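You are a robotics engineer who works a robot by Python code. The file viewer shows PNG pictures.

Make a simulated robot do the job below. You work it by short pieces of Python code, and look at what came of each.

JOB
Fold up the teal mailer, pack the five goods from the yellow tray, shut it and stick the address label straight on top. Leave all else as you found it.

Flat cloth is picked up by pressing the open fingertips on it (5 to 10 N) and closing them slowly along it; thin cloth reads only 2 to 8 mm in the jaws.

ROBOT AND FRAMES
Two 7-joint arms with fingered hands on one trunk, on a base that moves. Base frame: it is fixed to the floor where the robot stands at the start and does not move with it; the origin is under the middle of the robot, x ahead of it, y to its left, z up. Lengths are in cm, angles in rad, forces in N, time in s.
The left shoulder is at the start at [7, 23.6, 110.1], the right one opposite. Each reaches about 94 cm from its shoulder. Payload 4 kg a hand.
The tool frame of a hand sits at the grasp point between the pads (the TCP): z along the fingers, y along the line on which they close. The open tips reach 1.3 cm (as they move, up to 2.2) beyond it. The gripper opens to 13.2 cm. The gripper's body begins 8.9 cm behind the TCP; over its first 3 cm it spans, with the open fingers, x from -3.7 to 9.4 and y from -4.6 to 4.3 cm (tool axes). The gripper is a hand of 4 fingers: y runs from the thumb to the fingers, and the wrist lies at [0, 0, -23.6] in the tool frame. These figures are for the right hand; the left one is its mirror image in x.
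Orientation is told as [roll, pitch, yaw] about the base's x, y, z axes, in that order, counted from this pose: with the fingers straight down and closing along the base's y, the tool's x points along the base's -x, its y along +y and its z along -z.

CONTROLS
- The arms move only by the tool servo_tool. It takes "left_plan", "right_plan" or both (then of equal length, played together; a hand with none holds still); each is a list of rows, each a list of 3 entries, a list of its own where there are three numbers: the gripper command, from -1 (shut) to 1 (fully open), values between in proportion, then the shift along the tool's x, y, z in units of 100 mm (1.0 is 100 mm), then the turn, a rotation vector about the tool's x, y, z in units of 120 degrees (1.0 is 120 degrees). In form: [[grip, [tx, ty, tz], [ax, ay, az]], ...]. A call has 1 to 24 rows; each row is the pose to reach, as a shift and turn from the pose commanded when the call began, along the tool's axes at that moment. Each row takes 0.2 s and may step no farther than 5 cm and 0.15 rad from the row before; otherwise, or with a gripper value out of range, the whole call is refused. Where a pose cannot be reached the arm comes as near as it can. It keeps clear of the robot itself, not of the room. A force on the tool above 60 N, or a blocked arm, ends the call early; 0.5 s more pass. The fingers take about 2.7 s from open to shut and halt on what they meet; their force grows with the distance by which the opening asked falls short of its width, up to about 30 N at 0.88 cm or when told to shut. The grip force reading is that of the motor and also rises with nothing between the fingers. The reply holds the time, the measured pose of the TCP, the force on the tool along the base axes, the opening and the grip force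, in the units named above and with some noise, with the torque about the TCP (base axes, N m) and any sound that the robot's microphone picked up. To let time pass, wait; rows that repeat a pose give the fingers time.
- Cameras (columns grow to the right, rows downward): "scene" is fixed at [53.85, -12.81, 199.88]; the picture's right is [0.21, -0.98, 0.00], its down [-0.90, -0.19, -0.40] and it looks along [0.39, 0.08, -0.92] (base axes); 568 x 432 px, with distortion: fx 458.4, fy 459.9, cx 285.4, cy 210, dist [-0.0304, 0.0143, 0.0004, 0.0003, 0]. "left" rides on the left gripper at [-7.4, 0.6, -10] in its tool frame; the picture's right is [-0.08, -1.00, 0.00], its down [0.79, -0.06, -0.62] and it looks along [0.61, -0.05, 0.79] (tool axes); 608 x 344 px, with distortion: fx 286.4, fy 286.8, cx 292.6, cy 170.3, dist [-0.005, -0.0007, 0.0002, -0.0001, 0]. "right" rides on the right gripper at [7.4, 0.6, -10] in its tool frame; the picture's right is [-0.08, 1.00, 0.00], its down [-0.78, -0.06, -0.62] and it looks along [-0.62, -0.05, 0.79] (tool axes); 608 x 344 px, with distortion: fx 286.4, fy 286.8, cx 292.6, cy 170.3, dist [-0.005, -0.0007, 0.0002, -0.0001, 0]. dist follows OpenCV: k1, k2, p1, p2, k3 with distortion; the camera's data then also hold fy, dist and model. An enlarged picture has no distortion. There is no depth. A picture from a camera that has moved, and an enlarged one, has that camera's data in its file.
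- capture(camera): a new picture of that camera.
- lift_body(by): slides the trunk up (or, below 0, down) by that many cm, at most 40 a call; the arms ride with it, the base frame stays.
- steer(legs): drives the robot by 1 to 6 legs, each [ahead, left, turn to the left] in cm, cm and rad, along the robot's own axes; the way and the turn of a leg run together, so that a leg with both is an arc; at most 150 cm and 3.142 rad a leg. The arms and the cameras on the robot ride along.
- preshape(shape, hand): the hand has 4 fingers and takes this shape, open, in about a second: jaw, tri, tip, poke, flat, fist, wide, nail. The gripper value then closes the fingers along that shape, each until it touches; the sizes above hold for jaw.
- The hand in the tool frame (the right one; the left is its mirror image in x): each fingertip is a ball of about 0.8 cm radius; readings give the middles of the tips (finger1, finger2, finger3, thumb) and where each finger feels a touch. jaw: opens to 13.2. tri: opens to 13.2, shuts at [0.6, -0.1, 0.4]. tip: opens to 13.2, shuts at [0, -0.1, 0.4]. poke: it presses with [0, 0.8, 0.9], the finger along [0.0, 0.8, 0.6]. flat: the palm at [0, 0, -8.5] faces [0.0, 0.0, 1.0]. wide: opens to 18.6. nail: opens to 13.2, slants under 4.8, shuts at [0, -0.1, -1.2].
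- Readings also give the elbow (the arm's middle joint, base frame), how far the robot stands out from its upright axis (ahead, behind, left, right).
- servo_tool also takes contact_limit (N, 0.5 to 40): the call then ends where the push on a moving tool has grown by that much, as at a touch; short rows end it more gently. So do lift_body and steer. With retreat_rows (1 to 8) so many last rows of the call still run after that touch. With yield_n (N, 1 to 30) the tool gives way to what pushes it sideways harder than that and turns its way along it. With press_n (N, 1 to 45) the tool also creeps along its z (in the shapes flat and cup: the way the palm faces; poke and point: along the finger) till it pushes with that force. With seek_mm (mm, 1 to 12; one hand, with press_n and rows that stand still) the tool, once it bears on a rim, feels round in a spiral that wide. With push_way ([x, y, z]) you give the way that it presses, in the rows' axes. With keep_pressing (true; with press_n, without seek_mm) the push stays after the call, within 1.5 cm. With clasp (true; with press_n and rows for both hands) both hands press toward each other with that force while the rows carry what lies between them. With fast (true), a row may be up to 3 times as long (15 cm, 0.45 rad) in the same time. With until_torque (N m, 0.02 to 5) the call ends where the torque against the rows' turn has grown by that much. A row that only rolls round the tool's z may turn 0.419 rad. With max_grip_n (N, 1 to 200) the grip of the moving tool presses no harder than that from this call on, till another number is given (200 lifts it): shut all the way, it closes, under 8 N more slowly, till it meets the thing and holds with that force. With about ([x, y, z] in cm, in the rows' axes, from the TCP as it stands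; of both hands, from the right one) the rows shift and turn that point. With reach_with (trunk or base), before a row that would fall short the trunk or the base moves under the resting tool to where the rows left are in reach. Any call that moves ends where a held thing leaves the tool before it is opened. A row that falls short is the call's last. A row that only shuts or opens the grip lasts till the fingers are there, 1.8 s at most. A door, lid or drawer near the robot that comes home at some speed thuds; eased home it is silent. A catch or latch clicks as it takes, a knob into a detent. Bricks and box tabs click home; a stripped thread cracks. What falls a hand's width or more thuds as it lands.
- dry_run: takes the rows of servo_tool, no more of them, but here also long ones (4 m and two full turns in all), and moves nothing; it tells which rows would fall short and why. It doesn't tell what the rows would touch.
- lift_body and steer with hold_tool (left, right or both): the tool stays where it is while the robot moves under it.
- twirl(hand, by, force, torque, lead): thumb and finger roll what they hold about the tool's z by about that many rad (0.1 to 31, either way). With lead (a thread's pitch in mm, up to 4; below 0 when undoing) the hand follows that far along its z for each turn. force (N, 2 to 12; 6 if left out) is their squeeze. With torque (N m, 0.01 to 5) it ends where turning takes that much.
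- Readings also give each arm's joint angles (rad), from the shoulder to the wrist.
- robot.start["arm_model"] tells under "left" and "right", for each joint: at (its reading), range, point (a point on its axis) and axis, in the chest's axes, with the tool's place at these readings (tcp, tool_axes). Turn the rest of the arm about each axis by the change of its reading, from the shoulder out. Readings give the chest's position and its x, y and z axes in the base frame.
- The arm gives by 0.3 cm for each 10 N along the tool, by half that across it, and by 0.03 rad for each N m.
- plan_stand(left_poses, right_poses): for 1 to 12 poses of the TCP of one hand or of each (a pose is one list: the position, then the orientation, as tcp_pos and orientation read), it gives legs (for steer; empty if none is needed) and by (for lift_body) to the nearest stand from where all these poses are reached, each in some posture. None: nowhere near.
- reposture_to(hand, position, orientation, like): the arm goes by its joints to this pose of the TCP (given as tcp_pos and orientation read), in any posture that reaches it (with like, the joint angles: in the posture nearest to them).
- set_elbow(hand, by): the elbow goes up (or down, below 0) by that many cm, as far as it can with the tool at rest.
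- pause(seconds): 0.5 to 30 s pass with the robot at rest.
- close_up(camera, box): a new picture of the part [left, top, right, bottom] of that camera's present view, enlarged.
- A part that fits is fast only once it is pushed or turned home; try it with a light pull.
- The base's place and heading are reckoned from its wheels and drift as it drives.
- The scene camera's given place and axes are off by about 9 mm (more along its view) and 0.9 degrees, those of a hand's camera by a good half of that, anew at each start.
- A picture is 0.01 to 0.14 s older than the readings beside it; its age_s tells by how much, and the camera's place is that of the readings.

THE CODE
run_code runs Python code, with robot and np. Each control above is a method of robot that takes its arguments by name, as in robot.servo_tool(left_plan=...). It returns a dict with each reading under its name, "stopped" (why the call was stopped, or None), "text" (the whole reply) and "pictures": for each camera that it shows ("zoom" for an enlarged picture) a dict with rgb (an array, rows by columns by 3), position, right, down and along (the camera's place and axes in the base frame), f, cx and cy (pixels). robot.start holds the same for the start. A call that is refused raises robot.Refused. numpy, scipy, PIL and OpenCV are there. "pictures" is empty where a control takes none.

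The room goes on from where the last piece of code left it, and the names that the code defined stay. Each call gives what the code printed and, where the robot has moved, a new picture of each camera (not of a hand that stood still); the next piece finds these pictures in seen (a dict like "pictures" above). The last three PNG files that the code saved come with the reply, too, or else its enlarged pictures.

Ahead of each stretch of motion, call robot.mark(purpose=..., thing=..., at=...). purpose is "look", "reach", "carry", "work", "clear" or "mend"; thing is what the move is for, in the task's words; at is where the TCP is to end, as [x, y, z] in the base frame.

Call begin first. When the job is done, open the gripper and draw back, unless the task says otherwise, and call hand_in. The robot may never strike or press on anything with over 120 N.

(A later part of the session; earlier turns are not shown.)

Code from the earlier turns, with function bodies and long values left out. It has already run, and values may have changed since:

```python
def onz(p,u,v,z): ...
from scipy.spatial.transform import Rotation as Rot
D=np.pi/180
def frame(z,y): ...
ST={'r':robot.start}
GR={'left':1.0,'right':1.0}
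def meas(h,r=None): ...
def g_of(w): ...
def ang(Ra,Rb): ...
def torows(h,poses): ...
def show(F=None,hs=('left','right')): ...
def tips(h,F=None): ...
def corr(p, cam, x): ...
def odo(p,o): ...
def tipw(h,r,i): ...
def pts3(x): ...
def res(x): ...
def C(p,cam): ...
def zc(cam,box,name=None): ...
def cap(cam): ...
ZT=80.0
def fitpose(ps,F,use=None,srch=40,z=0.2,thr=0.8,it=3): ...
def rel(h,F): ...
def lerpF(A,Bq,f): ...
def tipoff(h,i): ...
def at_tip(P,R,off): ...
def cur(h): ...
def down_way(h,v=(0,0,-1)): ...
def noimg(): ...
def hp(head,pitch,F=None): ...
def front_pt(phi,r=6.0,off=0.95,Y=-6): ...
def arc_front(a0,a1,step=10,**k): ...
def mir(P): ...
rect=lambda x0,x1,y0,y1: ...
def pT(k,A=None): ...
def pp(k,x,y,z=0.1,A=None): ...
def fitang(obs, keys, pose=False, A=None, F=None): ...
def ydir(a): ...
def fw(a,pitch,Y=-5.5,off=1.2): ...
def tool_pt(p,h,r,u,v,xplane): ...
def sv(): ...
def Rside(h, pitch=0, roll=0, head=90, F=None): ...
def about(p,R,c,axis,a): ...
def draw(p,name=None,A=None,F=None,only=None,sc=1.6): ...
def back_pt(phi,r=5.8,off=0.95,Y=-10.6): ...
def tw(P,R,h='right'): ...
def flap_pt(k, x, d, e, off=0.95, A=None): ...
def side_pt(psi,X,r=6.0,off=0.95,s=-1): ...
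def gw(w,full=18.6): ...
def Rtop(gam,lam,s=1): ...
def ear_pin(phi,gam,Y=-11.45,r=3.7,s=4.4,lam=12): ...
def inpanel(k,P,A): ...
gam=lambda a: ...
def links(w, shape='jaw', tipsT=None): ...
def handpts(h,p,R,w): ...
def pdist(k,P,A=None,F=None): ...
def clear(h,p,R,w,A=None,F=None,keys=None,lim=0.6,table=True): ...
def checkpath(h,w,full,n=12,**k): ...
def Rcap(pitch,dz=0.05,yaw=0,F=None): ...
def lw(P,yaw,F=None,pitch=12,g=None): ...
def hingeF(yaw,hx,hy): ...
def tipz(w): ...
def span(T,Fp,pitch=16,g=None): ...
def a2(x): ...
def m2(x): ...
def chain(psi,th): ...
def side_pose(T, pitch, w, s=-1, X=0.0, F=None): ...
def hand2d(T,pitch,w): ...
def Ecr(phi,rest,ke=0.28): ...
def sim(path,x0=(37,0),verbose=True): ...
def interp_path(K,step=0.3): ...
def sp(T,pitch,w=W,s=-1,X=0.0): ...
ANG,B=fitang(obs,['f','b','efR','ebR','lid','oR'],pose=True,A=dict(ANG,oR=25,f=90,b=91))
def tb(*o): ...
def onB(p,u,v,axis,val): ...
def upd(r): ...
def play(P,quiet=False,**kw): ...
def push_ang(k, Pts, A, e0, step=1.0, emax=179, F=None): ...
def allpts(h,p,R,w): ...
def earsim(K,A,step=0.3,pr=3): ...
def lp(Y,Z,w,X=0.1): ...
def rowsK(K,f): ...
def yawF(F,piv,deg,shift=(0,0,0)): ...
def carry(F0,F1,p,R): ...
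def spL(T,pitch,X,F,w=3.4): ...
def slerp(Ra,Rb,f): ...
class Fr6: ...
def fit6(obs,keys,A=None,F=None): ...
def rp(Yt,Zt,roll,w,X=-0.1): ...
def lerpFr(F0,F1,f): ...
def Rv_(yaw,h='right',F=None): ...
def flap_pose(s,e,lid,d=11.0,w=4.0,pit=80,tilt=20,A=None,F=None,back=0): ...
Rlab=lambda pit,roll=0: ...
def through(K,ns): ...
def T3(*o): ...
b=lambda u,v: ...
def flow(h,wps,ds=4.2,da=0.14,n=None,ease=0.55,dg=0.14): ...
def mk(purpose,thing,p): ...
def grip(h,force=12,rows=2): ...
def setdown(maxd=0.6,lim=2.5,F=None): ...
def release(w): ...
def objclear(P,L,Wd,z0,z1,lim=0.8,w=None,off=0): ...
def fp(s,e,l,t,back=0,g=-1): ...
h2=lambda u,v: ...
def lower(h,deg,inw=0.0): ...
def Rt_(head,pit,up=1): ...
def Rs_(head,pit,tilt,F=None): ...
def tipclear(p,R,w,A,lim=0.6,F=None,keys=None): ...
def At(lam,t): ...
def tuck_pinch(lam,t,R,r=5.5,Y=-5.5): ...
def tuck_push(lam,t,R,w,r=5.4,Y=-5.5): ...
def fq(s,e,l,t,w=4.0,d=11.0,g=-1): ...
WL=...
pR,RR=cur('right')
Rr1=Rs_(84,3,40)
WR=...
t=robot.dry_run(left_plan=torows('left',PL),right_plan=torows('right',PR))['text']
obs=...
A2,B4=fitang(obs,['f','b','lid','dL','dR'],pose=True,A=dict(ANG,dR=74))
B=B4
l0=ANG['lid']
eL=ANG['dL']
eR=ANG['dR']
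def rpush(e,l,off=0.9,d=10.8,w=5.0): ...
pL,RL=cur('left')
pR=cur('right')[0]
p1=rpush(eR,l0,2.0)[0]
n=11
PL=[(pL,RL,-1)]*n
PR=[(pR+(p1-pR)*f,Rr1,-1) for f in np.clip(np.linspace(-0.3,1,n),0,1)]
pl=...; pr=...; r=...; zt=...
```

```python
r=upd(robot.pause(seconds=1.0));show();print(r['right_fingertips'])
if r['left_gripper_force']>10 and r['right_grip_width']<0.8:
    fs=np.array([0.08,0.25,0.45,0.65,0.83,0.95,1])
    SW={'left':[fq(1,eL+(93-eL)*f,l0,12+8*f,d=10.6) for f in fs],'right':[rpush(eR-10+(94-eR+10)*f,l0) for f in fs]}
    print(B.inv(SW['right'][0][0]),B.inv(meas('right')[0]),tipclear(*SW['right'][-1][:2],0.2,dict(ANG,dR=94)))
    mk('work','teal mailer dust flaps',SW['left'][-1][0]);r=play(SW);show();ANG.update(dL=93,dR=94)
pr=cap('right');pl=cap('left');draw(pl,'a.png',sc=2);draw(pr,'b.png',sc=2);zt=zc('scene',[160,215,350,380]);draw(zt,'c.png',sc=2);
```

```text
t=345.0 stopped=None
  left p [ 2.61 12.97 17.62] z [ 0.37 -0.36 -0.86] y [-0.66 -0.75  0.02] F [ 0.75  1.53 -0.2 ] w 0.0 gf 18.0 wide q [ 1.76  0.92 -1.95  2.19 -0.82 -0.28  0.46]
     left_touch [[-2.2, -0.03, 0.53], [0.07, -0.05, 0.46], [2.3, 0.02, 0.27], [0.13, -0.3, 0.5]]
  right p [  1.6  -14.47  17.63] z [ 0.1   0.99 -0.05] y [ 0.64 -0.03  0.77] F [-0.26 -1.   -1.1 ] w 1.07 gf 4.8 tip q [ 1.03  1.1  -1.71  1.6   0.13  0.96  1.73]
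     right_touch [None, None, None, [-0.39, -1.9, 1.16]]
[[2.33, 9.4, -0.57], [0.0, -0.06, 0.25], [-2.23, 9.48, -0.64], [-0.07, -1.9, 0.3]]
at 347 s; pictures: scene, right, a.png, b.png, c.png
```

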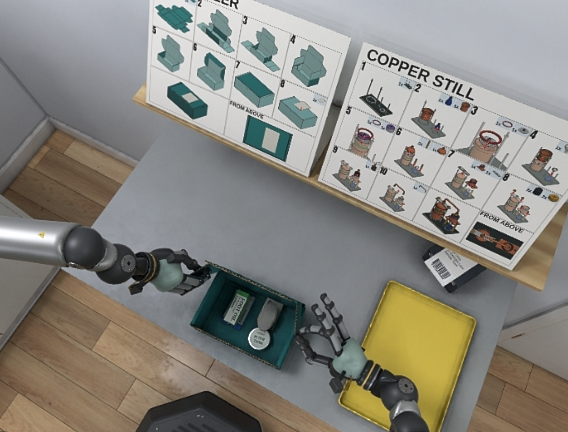

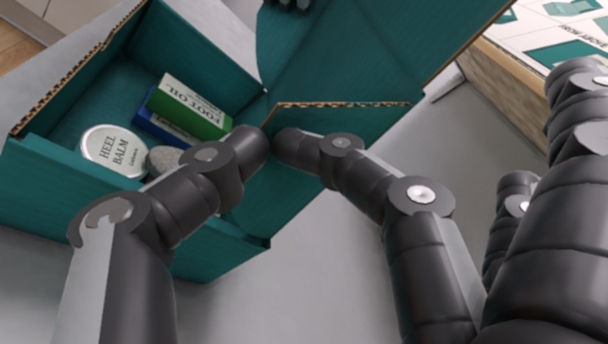

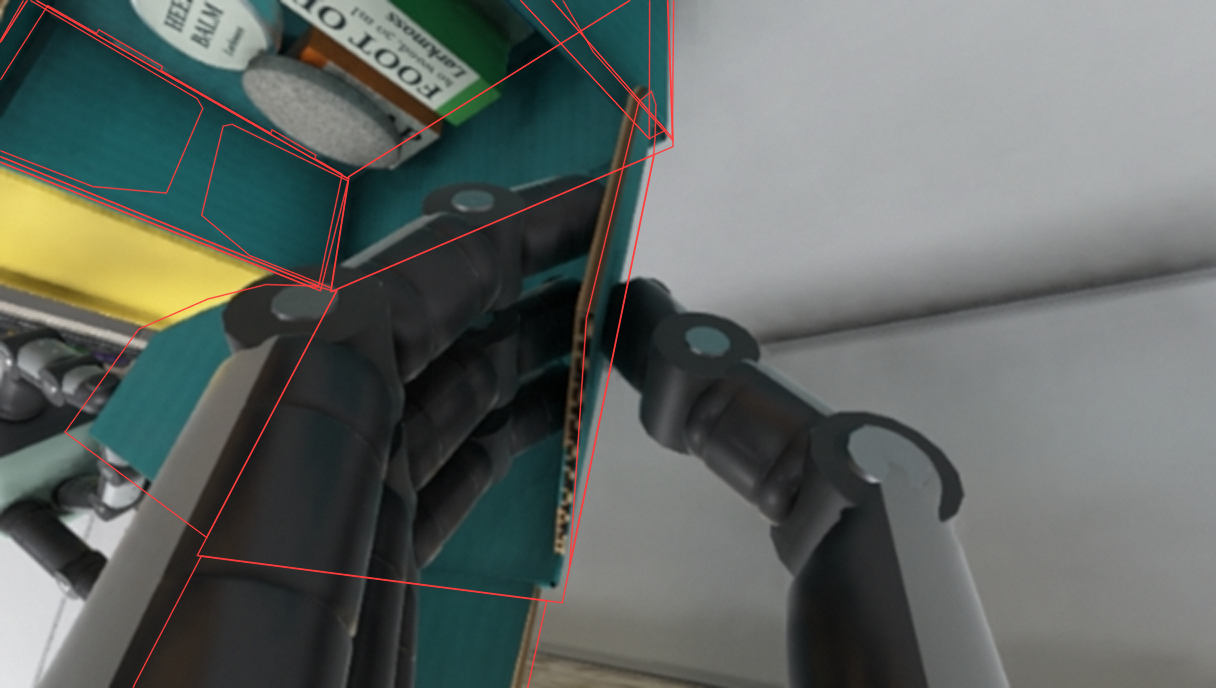

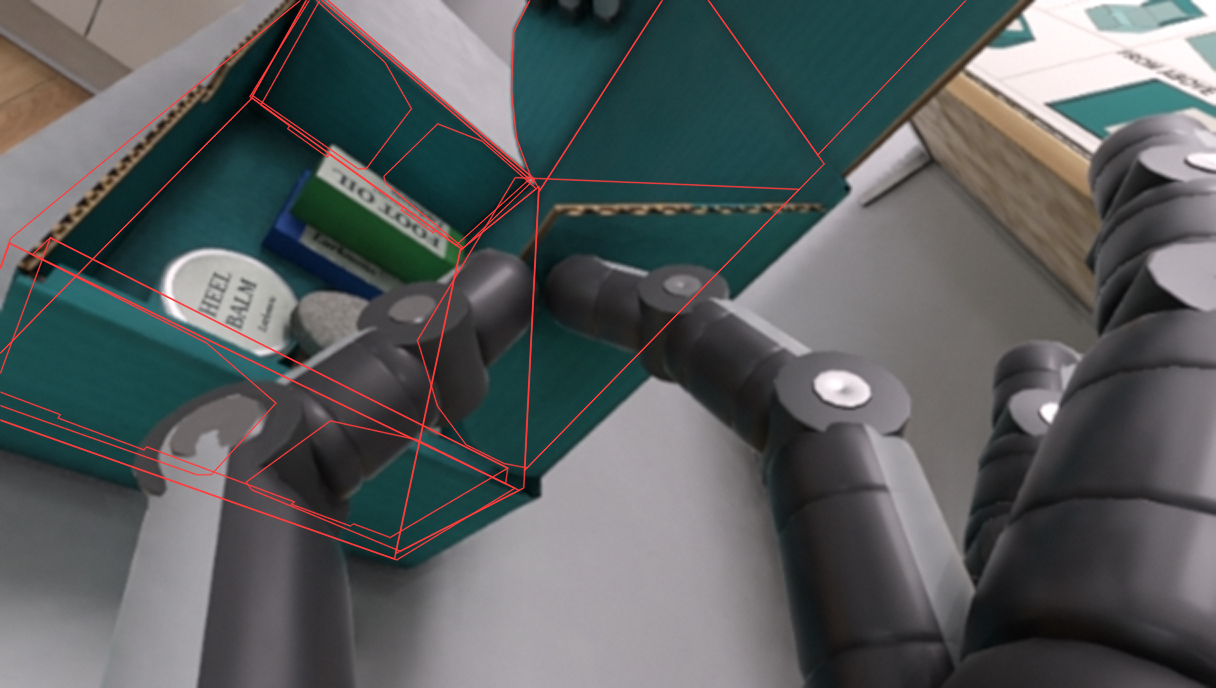

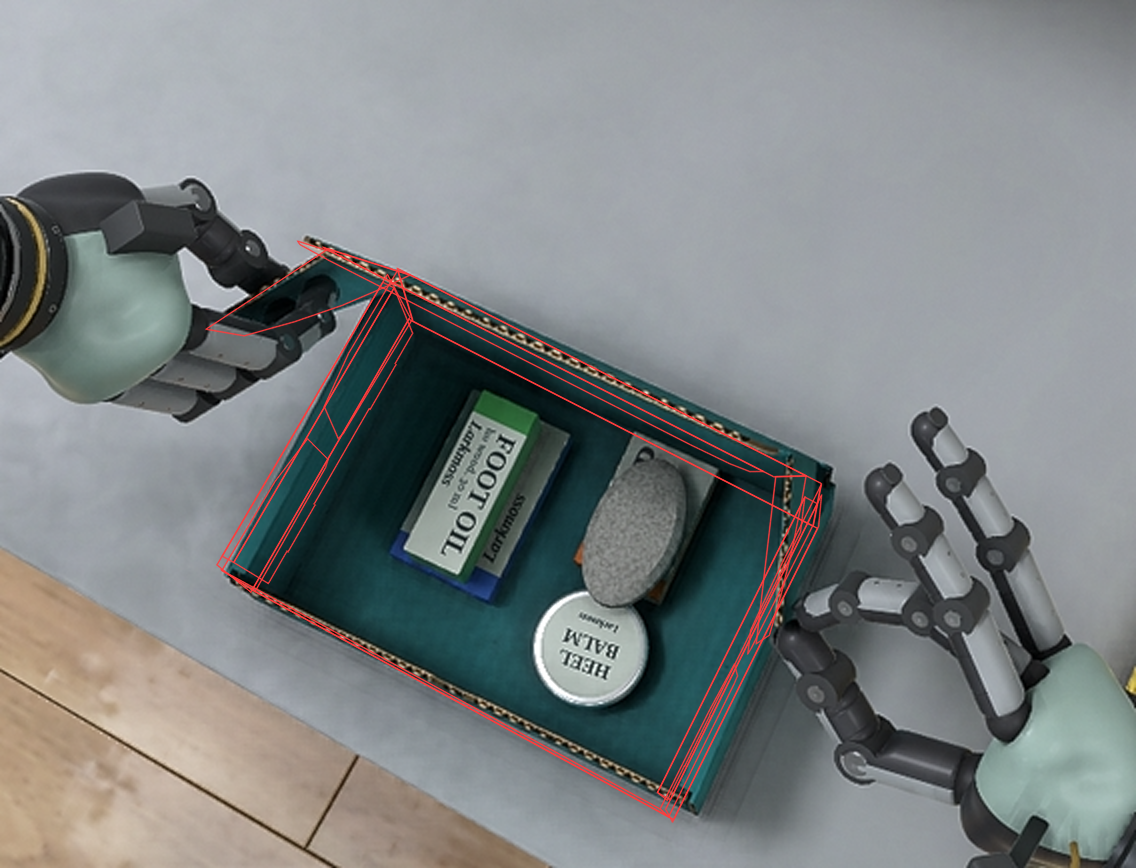

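```python
obs=[(pr,'base',7.8,-11.85,*h2(404,567)),(pr,'f',-15.42,-11.5,*h2(22,268)),(pr,'b',15.5,-11.5,*h2(539,492)),(pr,'lid',30.6,-10.72,*h2(849,186)),(pr,'dR',27.4,-17.6,*h2(555,209)),(pr,'lid',29.8,-10.72,*h2(824,206)),
(pl,'lid',30.6,10.72,*h2(556,585)),(pl,'dL',27.4,17.6,*h2(583,307)),(pl,'dL',22.1,17.6,*h2(637,90)),(pl,'b',15.5,11.5,*h2(664,141)),
(zt,'dL',27.4,17.6,*h2(213,324)),(zt,'dR',27.4,-17.6,*h2(779,622)),(zt,'lid',29.8,-10.72,*h2(787,455)),(zt,'b',15.5,-11.5,*h2(831,468)),(zt,'f',-15.42,11.5,*h2(234,578)),(zt,'f',-15.42,-11.5,*h2(689,798))]
A2,B4=fitang(obs,['lid','dL','dR'],pose=True,A=dict(ANG,f=88,b=86));B=B4;ANG.update(A2);l0=ANG['lid'];eL=ANG['dL'];eR=ANG['dR']
r=upd(robot.pause(seconds=0.5));print(r['right_fingertips'],r['right_grip_width'],r['right_touch'])
Rk,t=pT('dL');loc=Rk.T@(B.inv(meas('left')[0])-t);print('left on flap d,w',loc[0]-15.5,loc[1]-10.72,loc[2])
Rr1=Rs_(84,3,40)
fs=np.array([0.08,0.25,0.45,0.65,0.83,0.95,1]);dl,wl=loc[0]-15.5,loc[1]-10.72
SW={'left':[fq(1,eL+(93-eL)*f,l0,12+8*f,d=dl,w=wl) for f in fs],'right':[rpush(eR-8+(94-eR+8)*f,l0,w=w_) for f,w_ in zip(fs,[5,4.4,4.3,4.3,4.3,4.3,4.3])]}
print(B.inv(SW['right'][0][0]),B.inv(meas('right')[0]),tipclear(*SW['right'][-1][:2],0.2,dict(ANG,dR=94)),ang(SW['left'][0][1],meas('left')[1]))
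mk('work','teal mailer dust flaps',SW['left'][-1][0]);r=play(SW);show();ANG.update(dL=93,dR=94)
pr=cap('right');pl=cap('left');draw(pl,'a.png',sc=2);draw(pr,'b.png',sc=2);zt=zc('scene',[160,215,350,380]);draw(zt,'c.png',sc=2);
```

```text
{'lid': np.float64(16.5), 'dL': np.float64(50.5), 'dR': np.float64(72.1)} res cm [ 0.45 -0.06  0.36  0.32 -0.09  0.04 -0.39  0.   -0.26  0.24 -0.4   0.22 -0.2   0.98 -0.13  0.81 -0.03  0.4   0.23 -0.06 -0.56  0.35 -0.22  0.29
 -0.06  0.22 -0.23  0.03 -0.2   0.27 -0.4   0.1 ] (array([12.23, -3.8 ,  0.  ]), np.float64(3.693603123555305))
[[2.33, 9.4, -0.57], [0.0, -0.06, 0.25], [-2.23, 9.48, -0.64], [-0.07, -1.9, 0.3]] 1.07 [None, None, None, [-0.38, -1.98, 1.17]]
left on flap d,w 10.622325574429116 3.878640424742308 0.11235505967877639
[  1.78 -13.99  17.63] [  0.67 -14.19  17.63] ['thumb[0]-dR 0.1', 'f2[0]-dR -0.1'] 0.0617602139128305
t=352.1 stopped=None
  left p [ 2.15 10.48 17.43] z [ 0.53 -0.32 -0.79] y [-0.13 -0.95  0.3 ] F [-0.61  1.51  1.6 ] w 0.0 gf 17.8 wide q [ 1.67  0.82 -1.93  2.29 -0.85 -0.64  1.27]
     left_touch [[-2.3, -0.12, 0.44], [0.07, 0.07, 0.4], [2.33, 0.24, 0.3], [-0.02, -0.32, 0.54]]
  right p [  1.71 -11.89  17.51] z [ 0.1   0.99 -0.05] y [ 0.64 -0.03  0.77] F [-1.07 -1.24  0.1 ] w 0.0 gf 0.1 tip q [ 1.06  1.02 -1.71  1.56  0.1   0.97  1.72]
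     right_touch [None, [0.43, -0.19, 0.83], None, None]
at 352 s; pictures: scene, right, left, a.png, b.png, c.png
```

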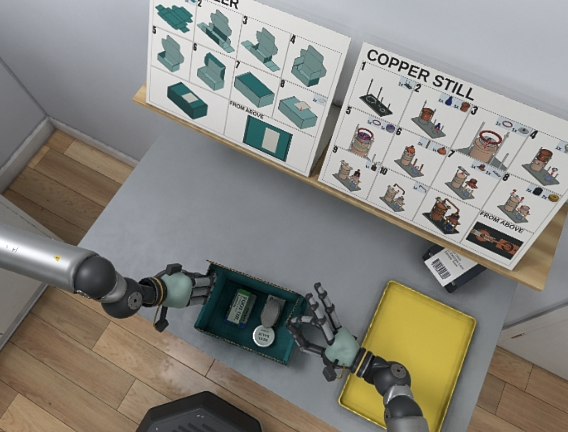

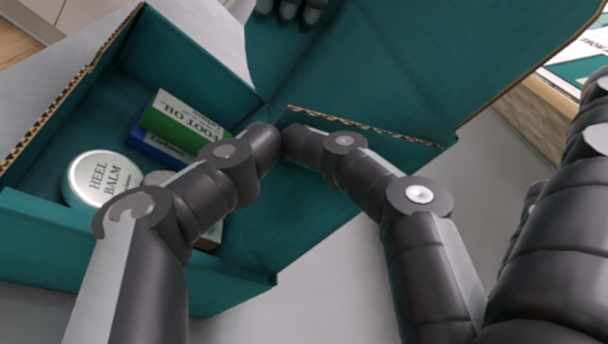

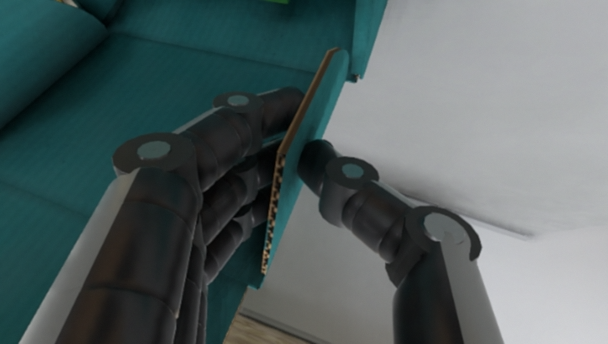

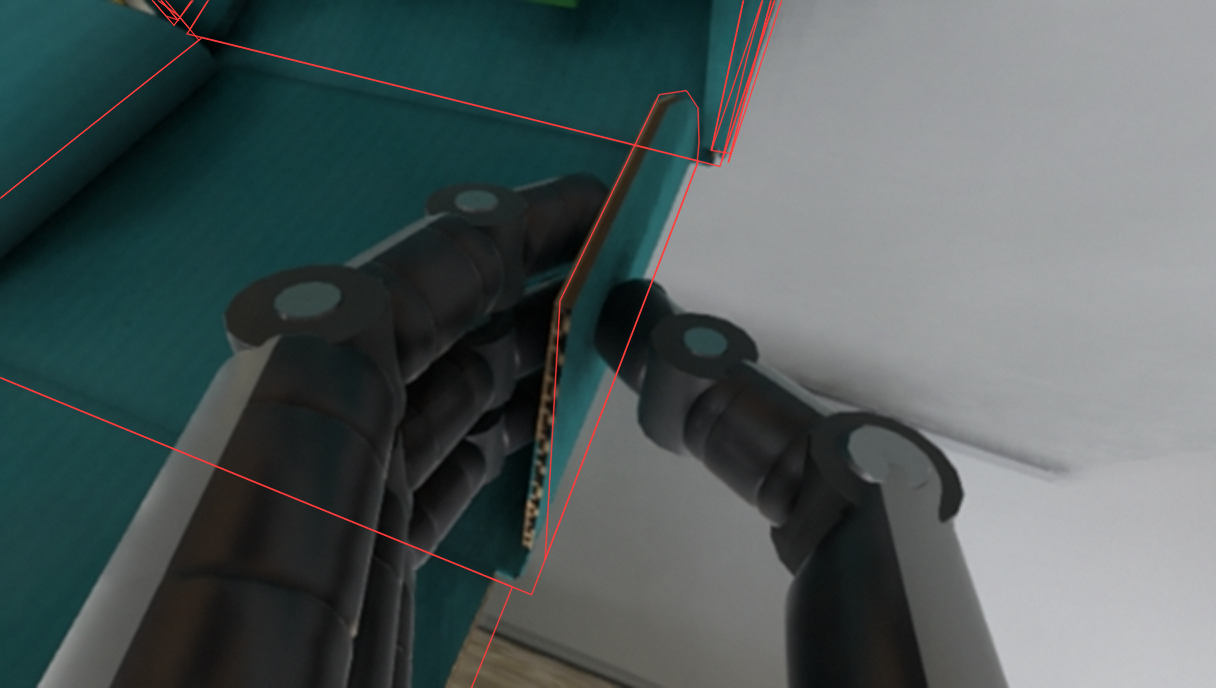

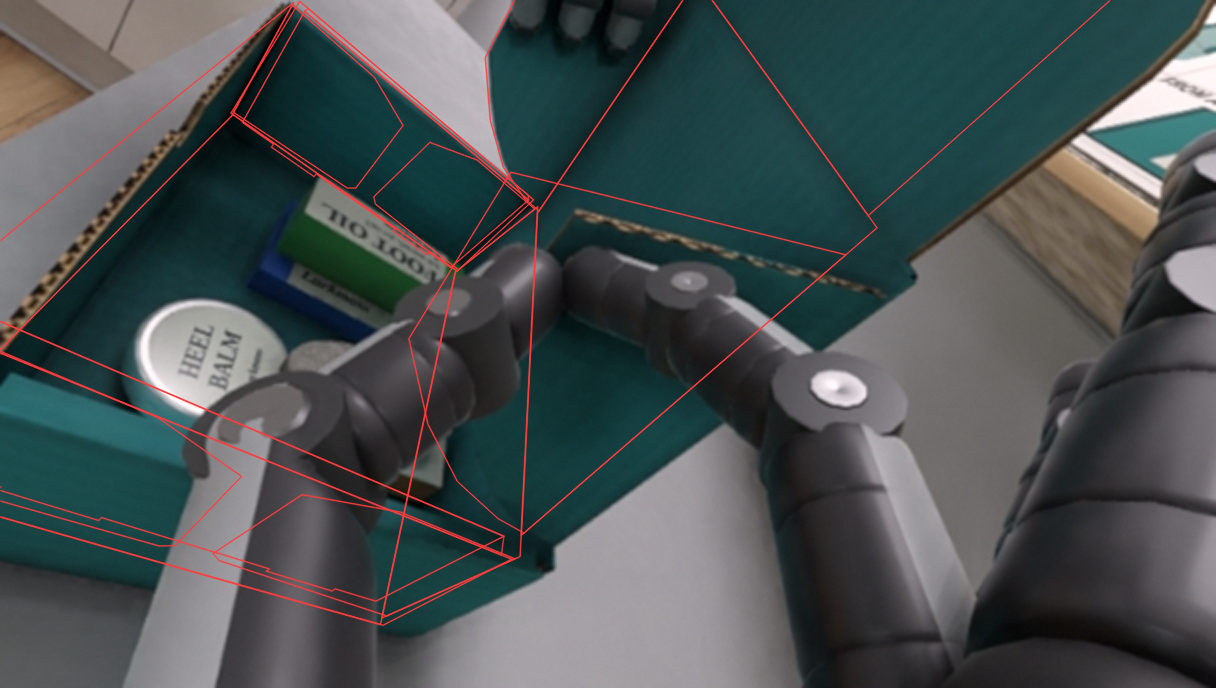

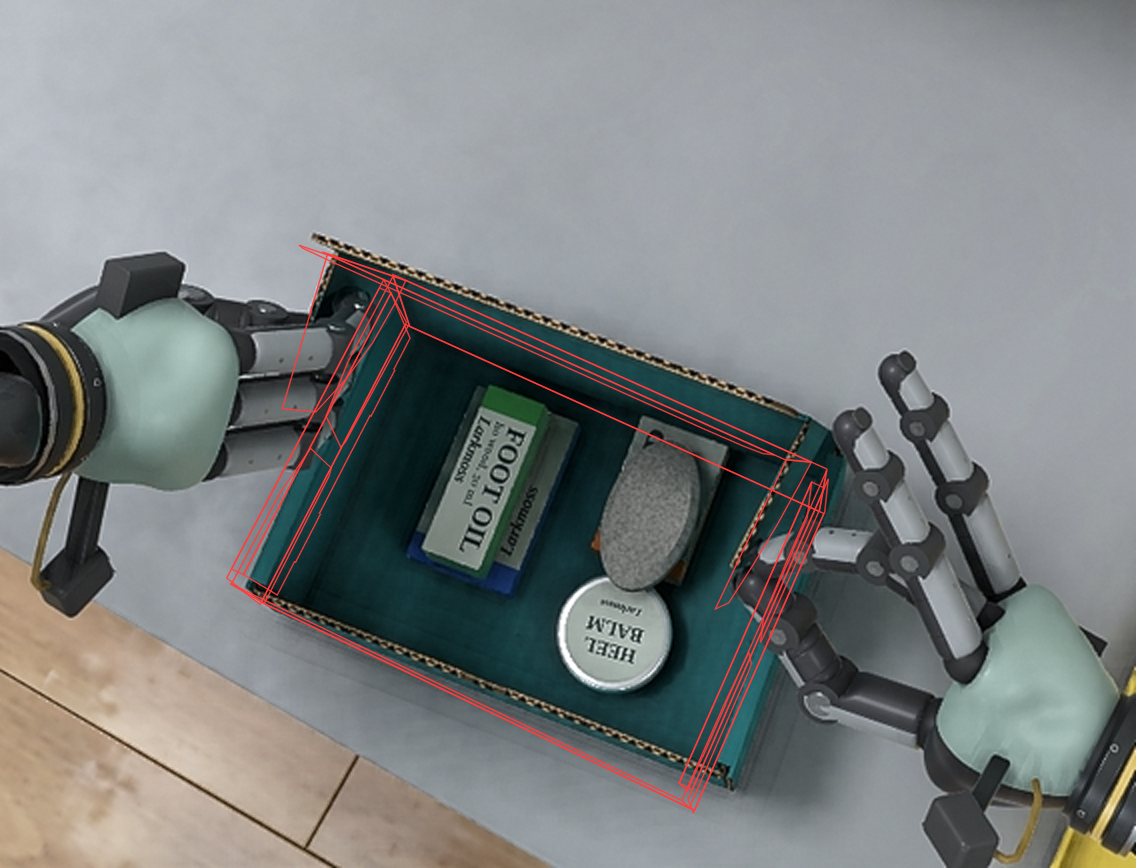

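```python
obs=[(pr,'base',7.8,-11.85,*h2(412,636)),(pr,'b',15.5,-11.5,*h2(553,566)),(pr,'lid',30.6,-10.72,*h2(914,274)),(pr,'dR',27.4,-17.6,*h2(577,212)),(pr,'lid',29.8,-10.72,*h2(887,297)),(pr,'f',-15.42,11.5,*h2(290,6)),
(pl,'lid',30.6,10.72,*h2(515,577)),(pl,'dL',27.4,17.6,*h2(565,308)),(pl,'dL',22.1,17.6,*h2(666,98)),(pl,'b',15.5,11.5,*h2(713,161)),
(zt,'dR',27.4,-17.6,*h2(735,566)),(zt,'lid',29.8,-10.72,*h2(807,420)),(zt,'b',15.5,-11.5,*h2(840,443)),(zt,'f',-15.42,11.5,*h2(251,589)),(zt,'f',-15.42,-11.5,*h2(727,778))]
A2,B4=fitang(obs,['lid','dL','dR'],pose=True,A=dict(ANG,f=88,b=86));B=B4;ANG.update(A2)
for h,k in (('left','dL'),('right','dR')):
    Rk,t=pT(k);loc=(tips(h)-t)@Rk;print(h,(loc-[15.5,0,0]).round(2).tolist())
draw(pl,'a.png',sc=2);draw(pr,'b.png',sc=2);z1=zc('left',[310,10,400,100],'c.png')
```

```text
{'lid': np.float64(15.9), 'dL': np.float64(86.1), 'dR': np.float64(101.0)} res cm [ 0.16  0.12 -0.05  0.22  0.06  0.25 -0.2   0.17 -0.17  0.27 -0.31  0.13  0.19  0.61 -0.05  0.1  -0.01  0.13  0.19  0.15 -0.38  0.22  0.02  0.27
  0.01 -0.21  0.1   0.3  -0.37 -0.04] (array([13.04, -4.39,  0.  ]), np.float64(7.715955778315302))
left [[9.44, 16.65, 0.89], [10.37, 14.6, 0.85], [11.19, 12.45, 0.85], [10.02, 14.51, -0.57]]
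right [[19.26, -9.78, -1.85], [11.22, -16.25, -1.17], [15.78, -6.93, -2.26], [10.21, -17.5, -1.26]]
at 352 s; pictures: a.png, b.png, c.png
```

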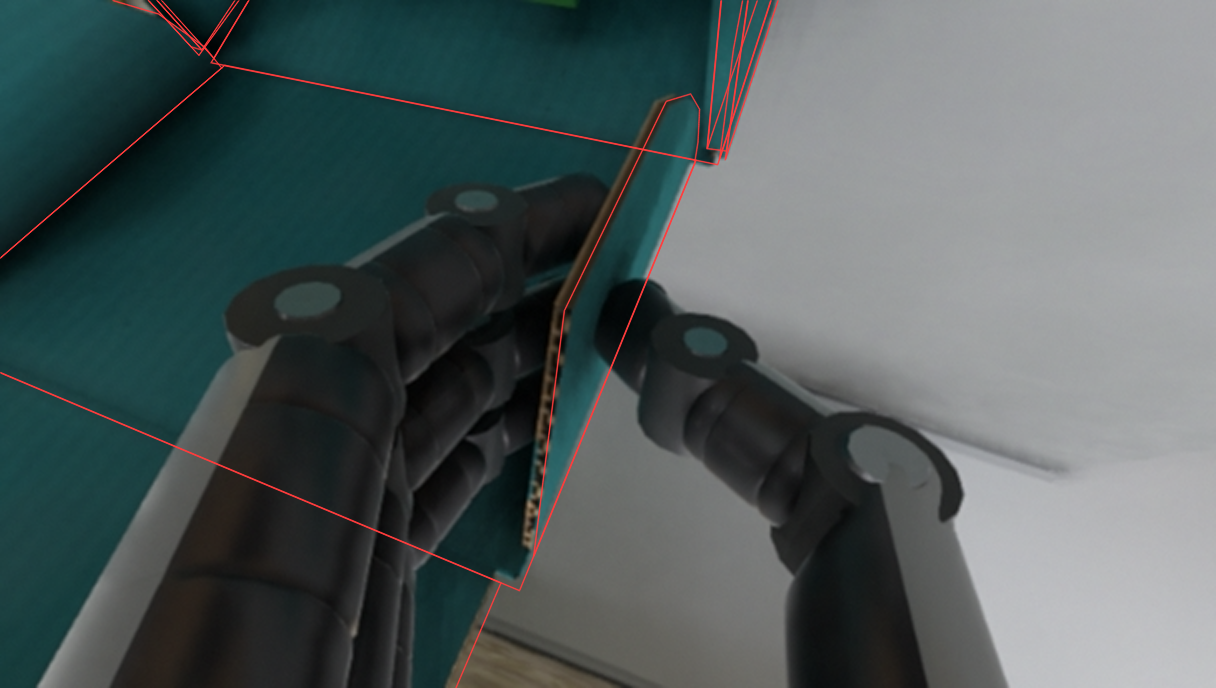

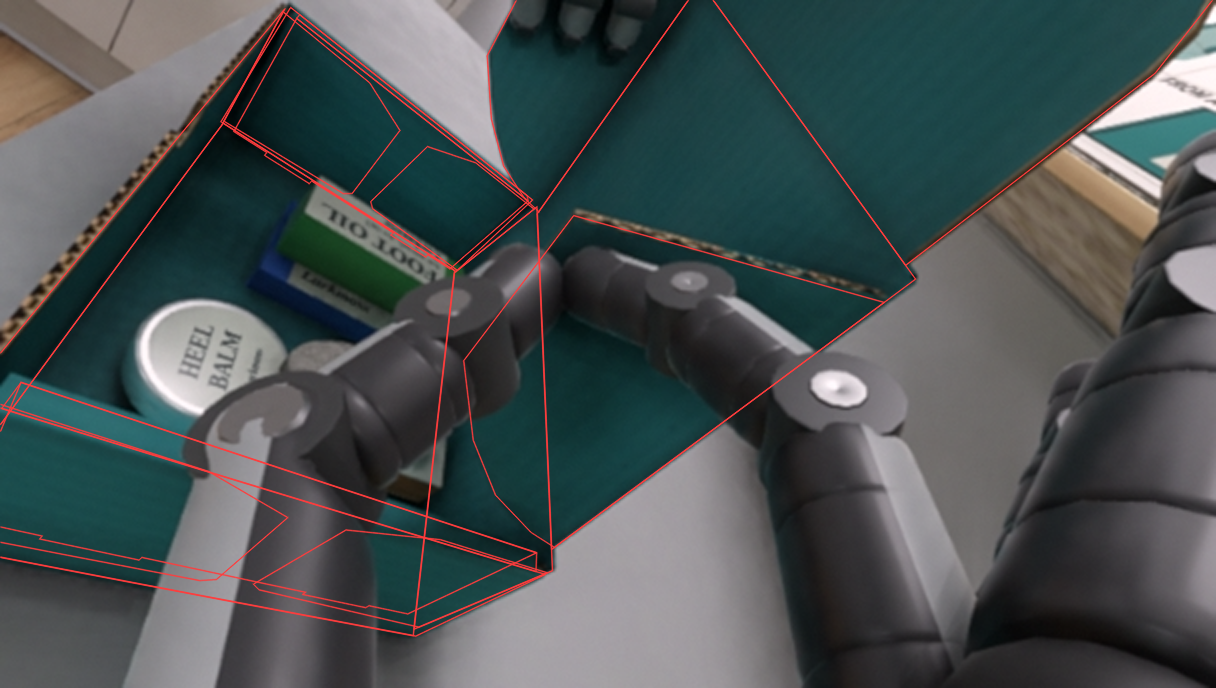

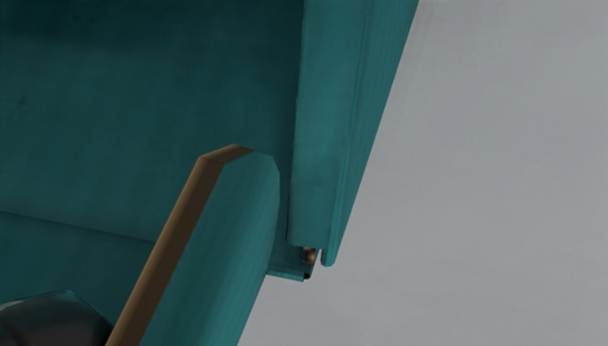

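```python
C0={h:cur(h) for h in ('left','right')}
def onflap(h,k,A0,A1,F=None):
    F=F or B;p,R=C0[h];R0,t0=pT(k,A0);R1,t1=pT(k,A1);M=R1@R0.T
    return F.p(M@(F.inv(p)-t0)+t1),F.R@M@F.R.T@R
A0=dict(ANG);steps=[(1,2),(4,4.5),(8,5.5),(12,5.5),(16,5.5),(20,5.5),(24,5.5),(27,5.5),(29,5.5)]
LW={'left':[onflap('left','dL',A0,dict(A0,lid=A0['lid']+d,dL=A0['dL']+e))+(-1,) for d,e in steps],
    'right':[(onflap('right','dR',A0,dict(A0,lid=A0['lid']+d,dR=A0['dR']-0.7*e))[0],C0['right'][1],-1) for d,e in steps]}
A1=dict(A0,lid=A0['lid']+29,dL=91.5,dR=97);print(180-A1['b']-A1['lid'],tipclear(*LW['right'][-1][:2],0.1,A1,lim=0.8),B.inv(LW['right'][-1][0]))
t=robot.dry_run(left_plan=torows('left',LW['left']),right_plan=torows('right',LW['right']))['text'];print(t.split('\n')[0])
if t.startswith('every'):
    mk('work','teal mailer lid',LW['left'][-1][0]);r=play(LW,contact_limit=9);ANG.update(A1);show()
    pr=cap('right');pl=cap('left');draw(pl,'a.png',sc=2);draw(pr,'b.png',sc=2);zt=zc('scene',[160,215,350,380]);draw(zt,'c.png',sc=2);
```

```text
49.05953211307123 ['thumb[0]-dR 0.4', 'f2[0]-dR 0.2'] [ -3.44 -11.65  12.43]
left hand would fall short: row 6 (row 6: the arm can't take that pose from this posture; short by 0.6 cm and 0.052 rad; another posture of the arm reaches the last pose; with reach_with the robot looks for a place from which the rows are in reach)
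at 352 s; pictures: scene
```

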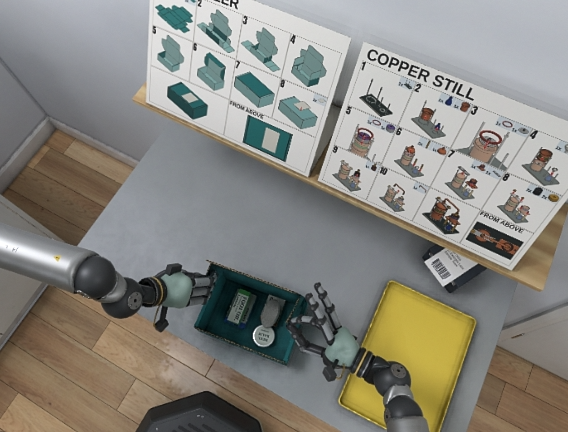

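```python
for xt,piv in [(6,0),(10,0),(14,0),(6,8),(10,10)]:
    Lw=[(p,R@Rot.from_rotvec([-xt*D*d/29,0,0]).as_matrix()@Rot.from_rotvec([0,-piv*D*d/29,0]).as_matrix(),g) for (p,R,g),(d,e) in zip(LW['left'],steps)]
    pe,Re,_=Lw[-1];RstopL=B.R@frame(hp(-90,70),(-1,0,0));pb=B.inv(pe)
    ext=[(B.p(pb+[-1.8,0,0.8]),Re,gw(2.8)),(B.p(pb+[-3.6,0.5,1.6]),slerp(Re,RstopL,0.04),gw(2.8)),(B.p(pb+[-4.6,4.5,2.5]),slerp(Re,RstopL,0.2),gw(2.8)),(B.p(-3.5,17.5,16),slerp(Re,RstopL,0.38),gw(2)),(B.p(0,19,16),slerp(Re,RstopL,0.55),gw(2)),(B.p(10,14,14),slerp(Re,RstopL,0.85),gw(1)),(B.p(14.5,4,9),RstopL,gw(1)),(B.p(13.9,-4,2.8),RstopL,gw(1))]
    print(xt,piv,(B.R.T@Re[:,2]).round(2),clear('left',pe,Re,0.2,A1,keys=['lid','tuck','f','oL','sL'],lim=0.8),robot.dry_run(left_plan=torows('left',Lw+ext))['text'].split('\n')[0])
```

```text
6 0 [ 0.81 -0.42 -0.4 ] ['f3[0]-lid 0.8'] every row is in reach
10 0 [ 0.79 -0.48 -0.38] [] every row is in reach
14 0 [ 0.76 -0.54 -0.36] [] every row is in reach
6 8 [ 0.74 -0.43 -0.52] ['f3[0]-lid 0.8'] left hand would fall short: row 12 (row 12: joint 4 at its end (1 is at the shoulder); short by 1.9 cm and 0.105 rad; another posture of the arm reaches the last pose; with reach_with the robot looks for a place from which the rows are in reach)
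10 10 [ 0.69 -0.49 -0.53] ['f3[0]-lid 0.8'] every row is in reach
at 352 s; pictures: scene
```

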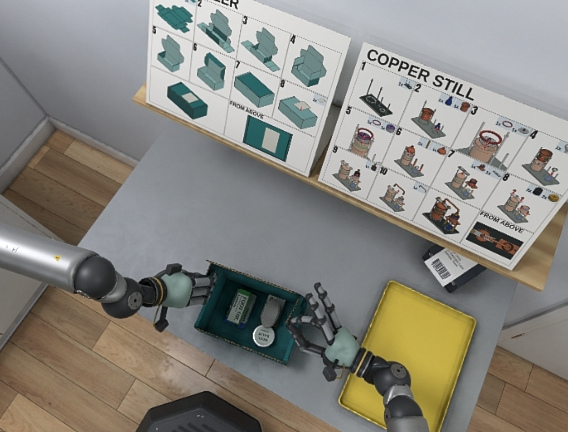

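```python
LW['left']=[(p,R@Rot.from_rotvec([-9*D*d/29,0,0]).as_matrix(),g) for (p,R,g),(d,e) in zip(LW['left'],steps)]
mk('work','teal mailer lid',LW['left'][-1][0]);r=play(LW,contact_limit=9);ANG.update(A1);show()
pr=cap('right');pl=cap('left');draw(pl,'a.png',sc=2);draw(pr,'b.png',sc=2);zt=zc('scene',[160,215,350,380]);draw(zt,'c.png',sc=2);
```

```text
t=355.2 stopped=None
  left p [-1.81 10.76 13.28] z [ 0.79 -0.47 -0.39] y [-0.38 -0.88  0.29] F [0.4  0.76 2.3 ] w 0.0 gf 17.4 wide q [ 0.93  0.86 -2.14  2.29  1.15 -0.76 -0.68]
     left_touch [[-2.3, 0.07, 0.42], [-0.03, 0.1, 0.28], [2.32, 0.44, 0.25], [-0.15, -0.35, 0.58]]
  right p [ -3.62 -11.7   12.35] z [ 0.17  0.98 -0.05] y [ 0.64 -0.07  0.77] F [-1.3  -0.88 -1.4 ] w 0.0 gf 18.0 tip q [ 0.98  1.01 -1.78  1.52  0.19  0.99  1.66]
at 355 s; pictures: scene, right, left, a.png, b.png, c.png
```

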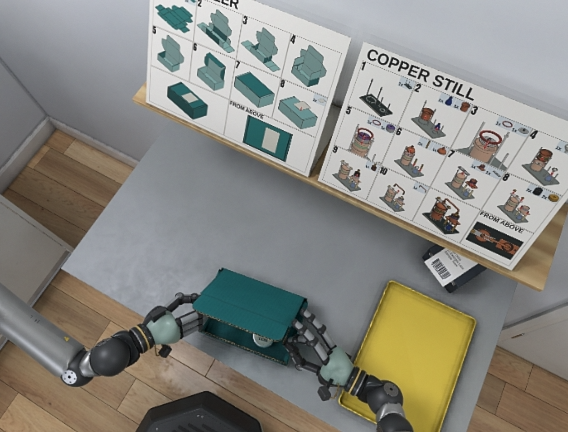

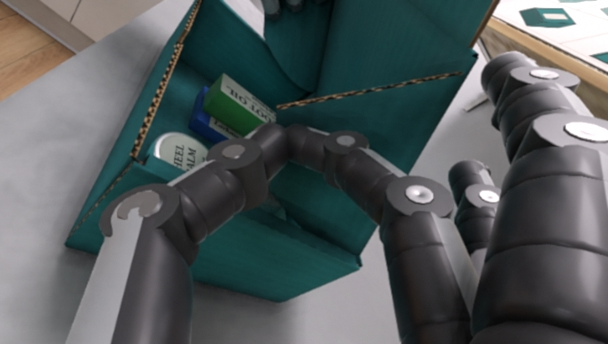

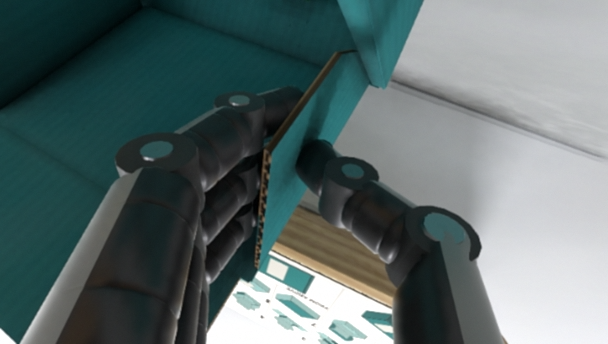

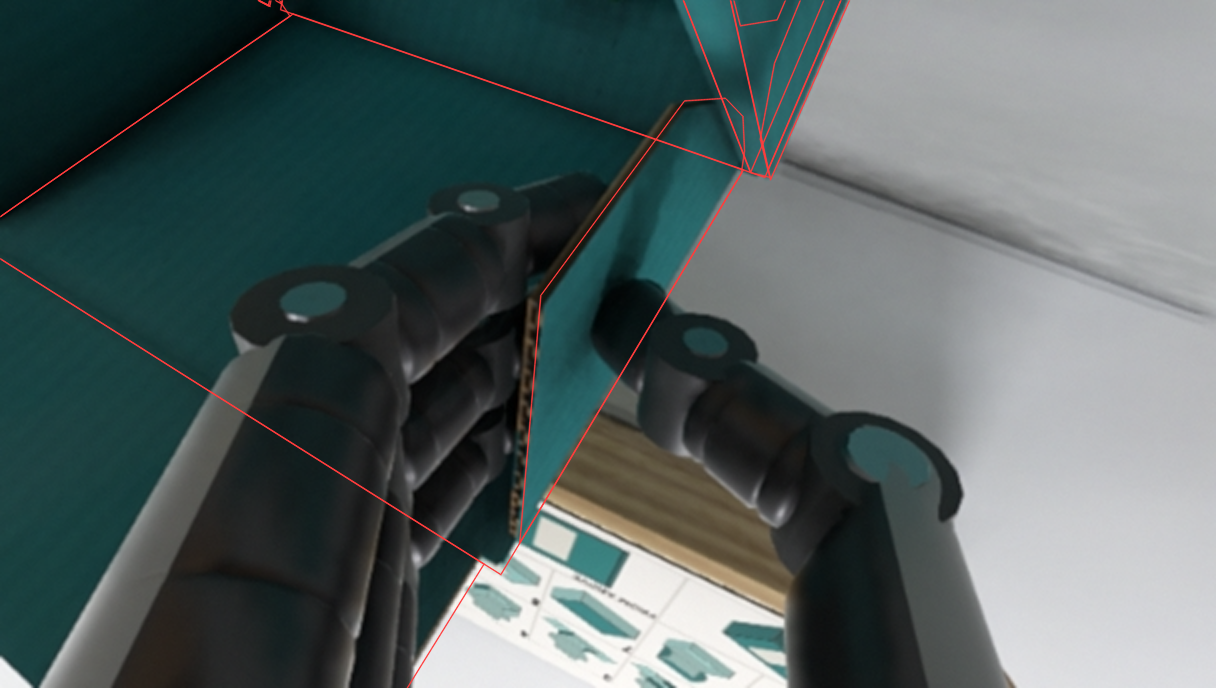

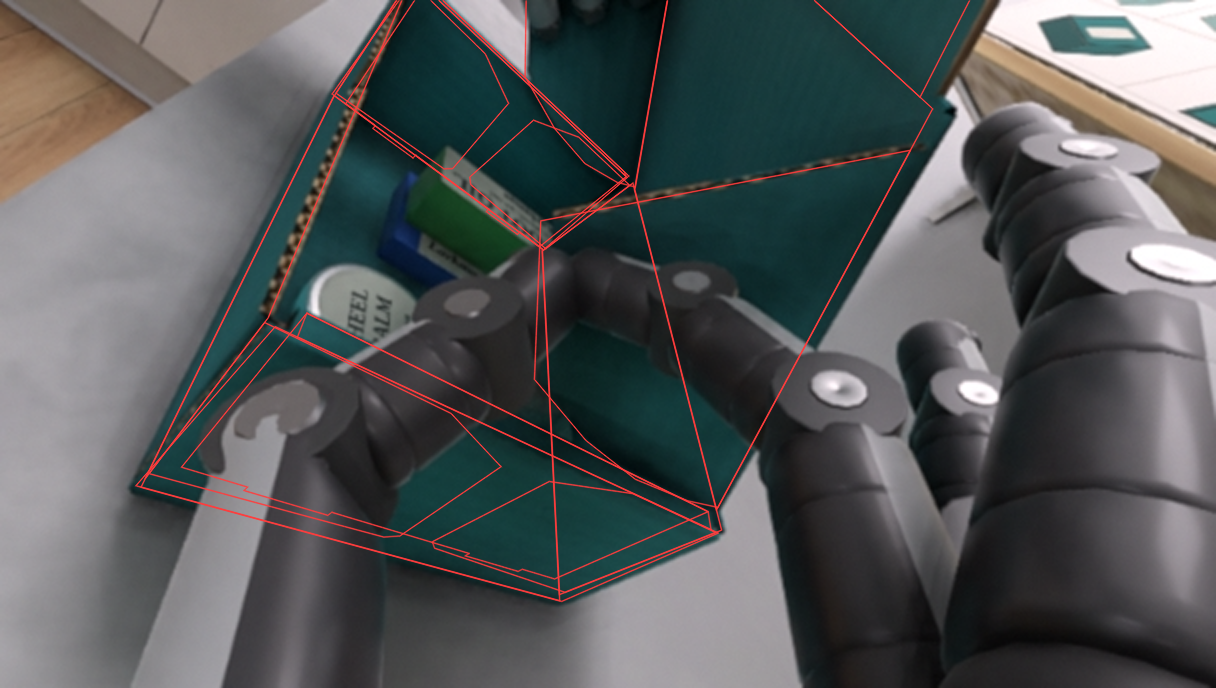

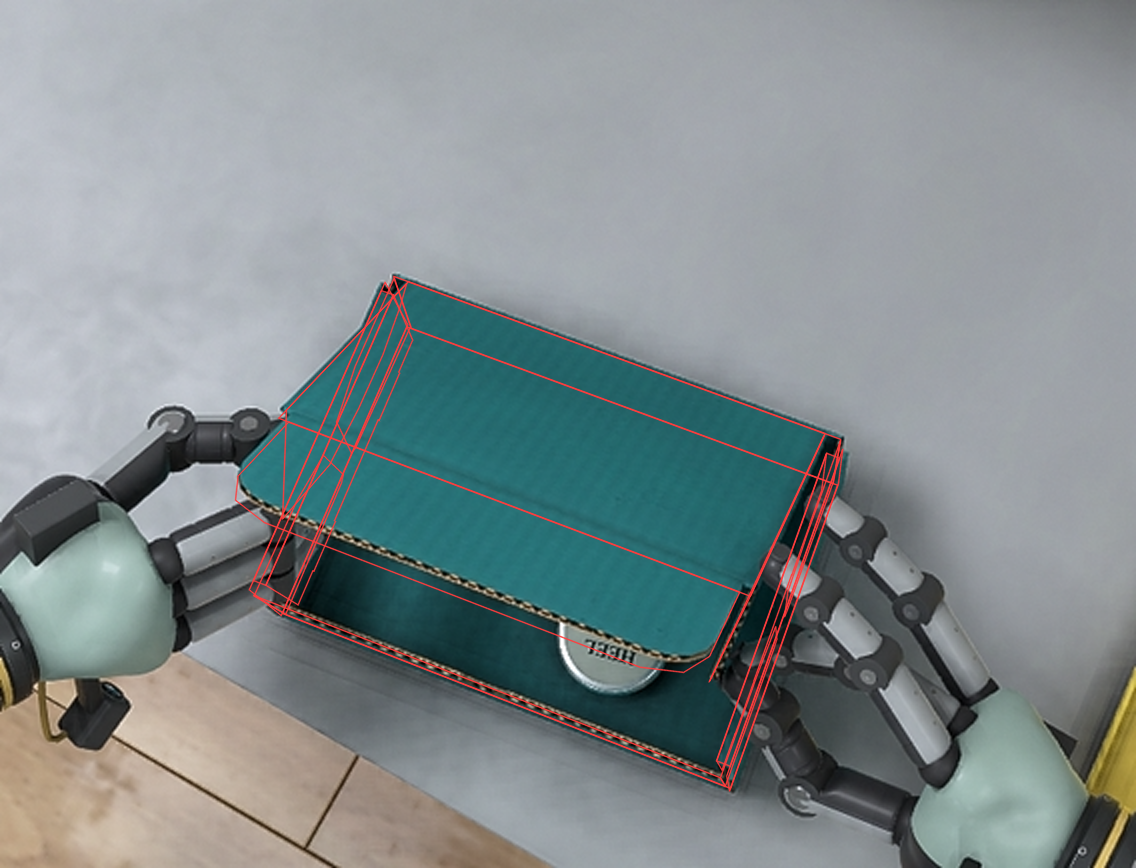

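```python
print(ST['r']['right_fingertips'])
obs=[(pr,'base',7.8,-11.85,*h2(563,603)),(pr,'base',-7.8,-11.85,*h2(131,490)),(pr,'b',15.5,-11.5,*h2(723,529)),(pr,'lid',30.6,-10.72,*h2(951,108)),(pr,'dR',27.4,-17.6,*h2(552,215)),(pr,'lid',29.8,-10.72,*h2(925,146)),(pr,'f',-15.42,-11.5,*h2(264,316)),
(pl,'lid',30.6,10.72,*h2(497,566)),(pl,'dL',27.4,17.6,*h2(533,293)),(pl,'dL',22.1,17.6,*h2(674,106)),
(zt,'lid',30.6,10.72,*h2(281,409)),(zt,'lid',30.6,-10.72,*h2(750,586)),(zt,'b',15.5,-11.5,*h2(843,437)),(zt,'b',15.5,11.5,*h2(394,274)),(zt,'f',-15.42,-11.5,*h2(724,776))]
A2,B4=fitang(obs,['f','b','lid','dL','dR'],pose=True);B=B4;ANG.update(A2);lam0=180-ANG['b']-ANG['lid'];print(lam0,pp('b',15.5,0),pp('f',-15.42,0))
print('tuck tip by scene',[B.inv(onz(zt,*h2(u,v),ZT+pp('tuck',37.8,0)[2])).round(2) for u,v in [(300,519),(470,585),(650,653)]],pp('tuck',37.9,0))
ANG['dR']=90
gt=lambda w:g_of(w)
pR,RR=cur('right');Rr1=Rs_(84,3,42);pt=tuck_pinch(lam0,0,Rr1,r=5.4);pb=B.inv(pt);print(pb)
WR=[(B.p(-4.2,-13.3,13.2),RR,gt(0.3)),(B.p(-5.6,-14,18.5),Rr1,gt(2.2)),(B.p(pb[0]-0.7,-12.7,pb[2]+0.2),Rr1,gt(3.6)),(B.p(pb[0]-0.3,-9.5,pb[2]+0.1),Rr1,gt(3.6)),(pt,Rr1,gt(3.2))]
PR=flow('right',WR,ds=2.4)
for p,R,g in PR: print(B.inv(p).round(1),tipclear(p,R,max(0.2,(g+1)*6.6),ANG,lim=0.8))
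```

```text
[[2.25, 7.82, 0.44], [0.04, 0.25, 0.4], [-2.33, 7.85, 0.39], [0.01, -0.98, 0.28]]
{'f': np.float64(87.9), 'b': np.float64(85.6), 'lid': np.float64(44.3), 'dL': np.float64(92.9), 'dR': np.float64(97.9)} res cm [-0.1   0.1   0.06 -0.05 -0.05  0.14 -0.21  0.16 -0.02 -0.   -0.09  0.33  0.07  0.04  0.22  0.26 -0.12  0.38 -0.07  0.05  0.01  0.09  0.13  0.22
 -0.06  0.1   0.07  0.02 -0.21  0.12] (array([13.05, -4.43,  0.  ]), np.float64(7.5176883036256115))
50.0414668677361 [8.28 0.   7.9 ] [-7.97  0.    7.83]
tuck tip by scene [array([-5.91,  6.69, 24.99]), array([-5.91, -0.63, 24.99]), array([-5.84, -8.17, 24.99])] [-6.11  0.   25.07]
[-4.87 -5.92 23.71]
[ -3.9 -12.8  12.8] ['thumb[0]-dR 0.8', 'f2[0]-dR 0.8']
[ -4.5 -13.5  13.7] []
[ -5.1 -13.8  15.6] []
[ -5.6 -14.   17.9] []
[ -5.6 -13.9  20.1] []
[ -5.6 -13.4  22.7] []
[ -5.6 -12.7  23.9] []
[ -5.3 -10.9  23.9] []
[-5.1 -8.7 23.8] []
[-4.9 -7.1 23.7] []
[-4.9 -5.9 23.7] []
at 355 s; pictures: none, as the robot has not moved
```

```python
mk('reach','teal mailer tuck flap',PR[-1][0]);r=play({'right':PR});show();print(r['right_fingertips'])
pr=cap('right');draw(pr,'b.png',sc=2);zt=zc('scene',[160,215,350,380]);draw(zt,'c.png',sc=2);
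```

```text
t=358.1 stopped=None
  left p [-1.86 10.78 13.27] z [ 0.79 -0.47 -0.39] y [-0.37 -0.88  0.29] F [-0.89  0.59  2.5 ] w 0.0 gf 18.0 wide q [ 0.93  0.86 -2.14  2.29  1.15 -0.76 -0.68]
     left_touch [[-2.27, 0.03, 0.35], [0.0, 0.17, 0.3], [2.29, 0.45, 0.32], [0.05, -0.32, 0.6]]
  right p [-4.78 -5.73 23.91] z [ 0.1   0.99 -0.05] y [ 0.66 -0.03  0.75] F [-0.03 -0.51 -0.7 ] w 3.08 gf 0.0 tip q [ 1.16  1.11 -1.73  1.86  0.02  0.82  1.75]
[[2.25, 10.22, -1.17], [-0.03, 2.44, 0.55], [-2.34, 10.36, -1.21], [0.0, -2.45, 0.34]]
at 358 s; pictures: scene, right, b.png, c.png
```

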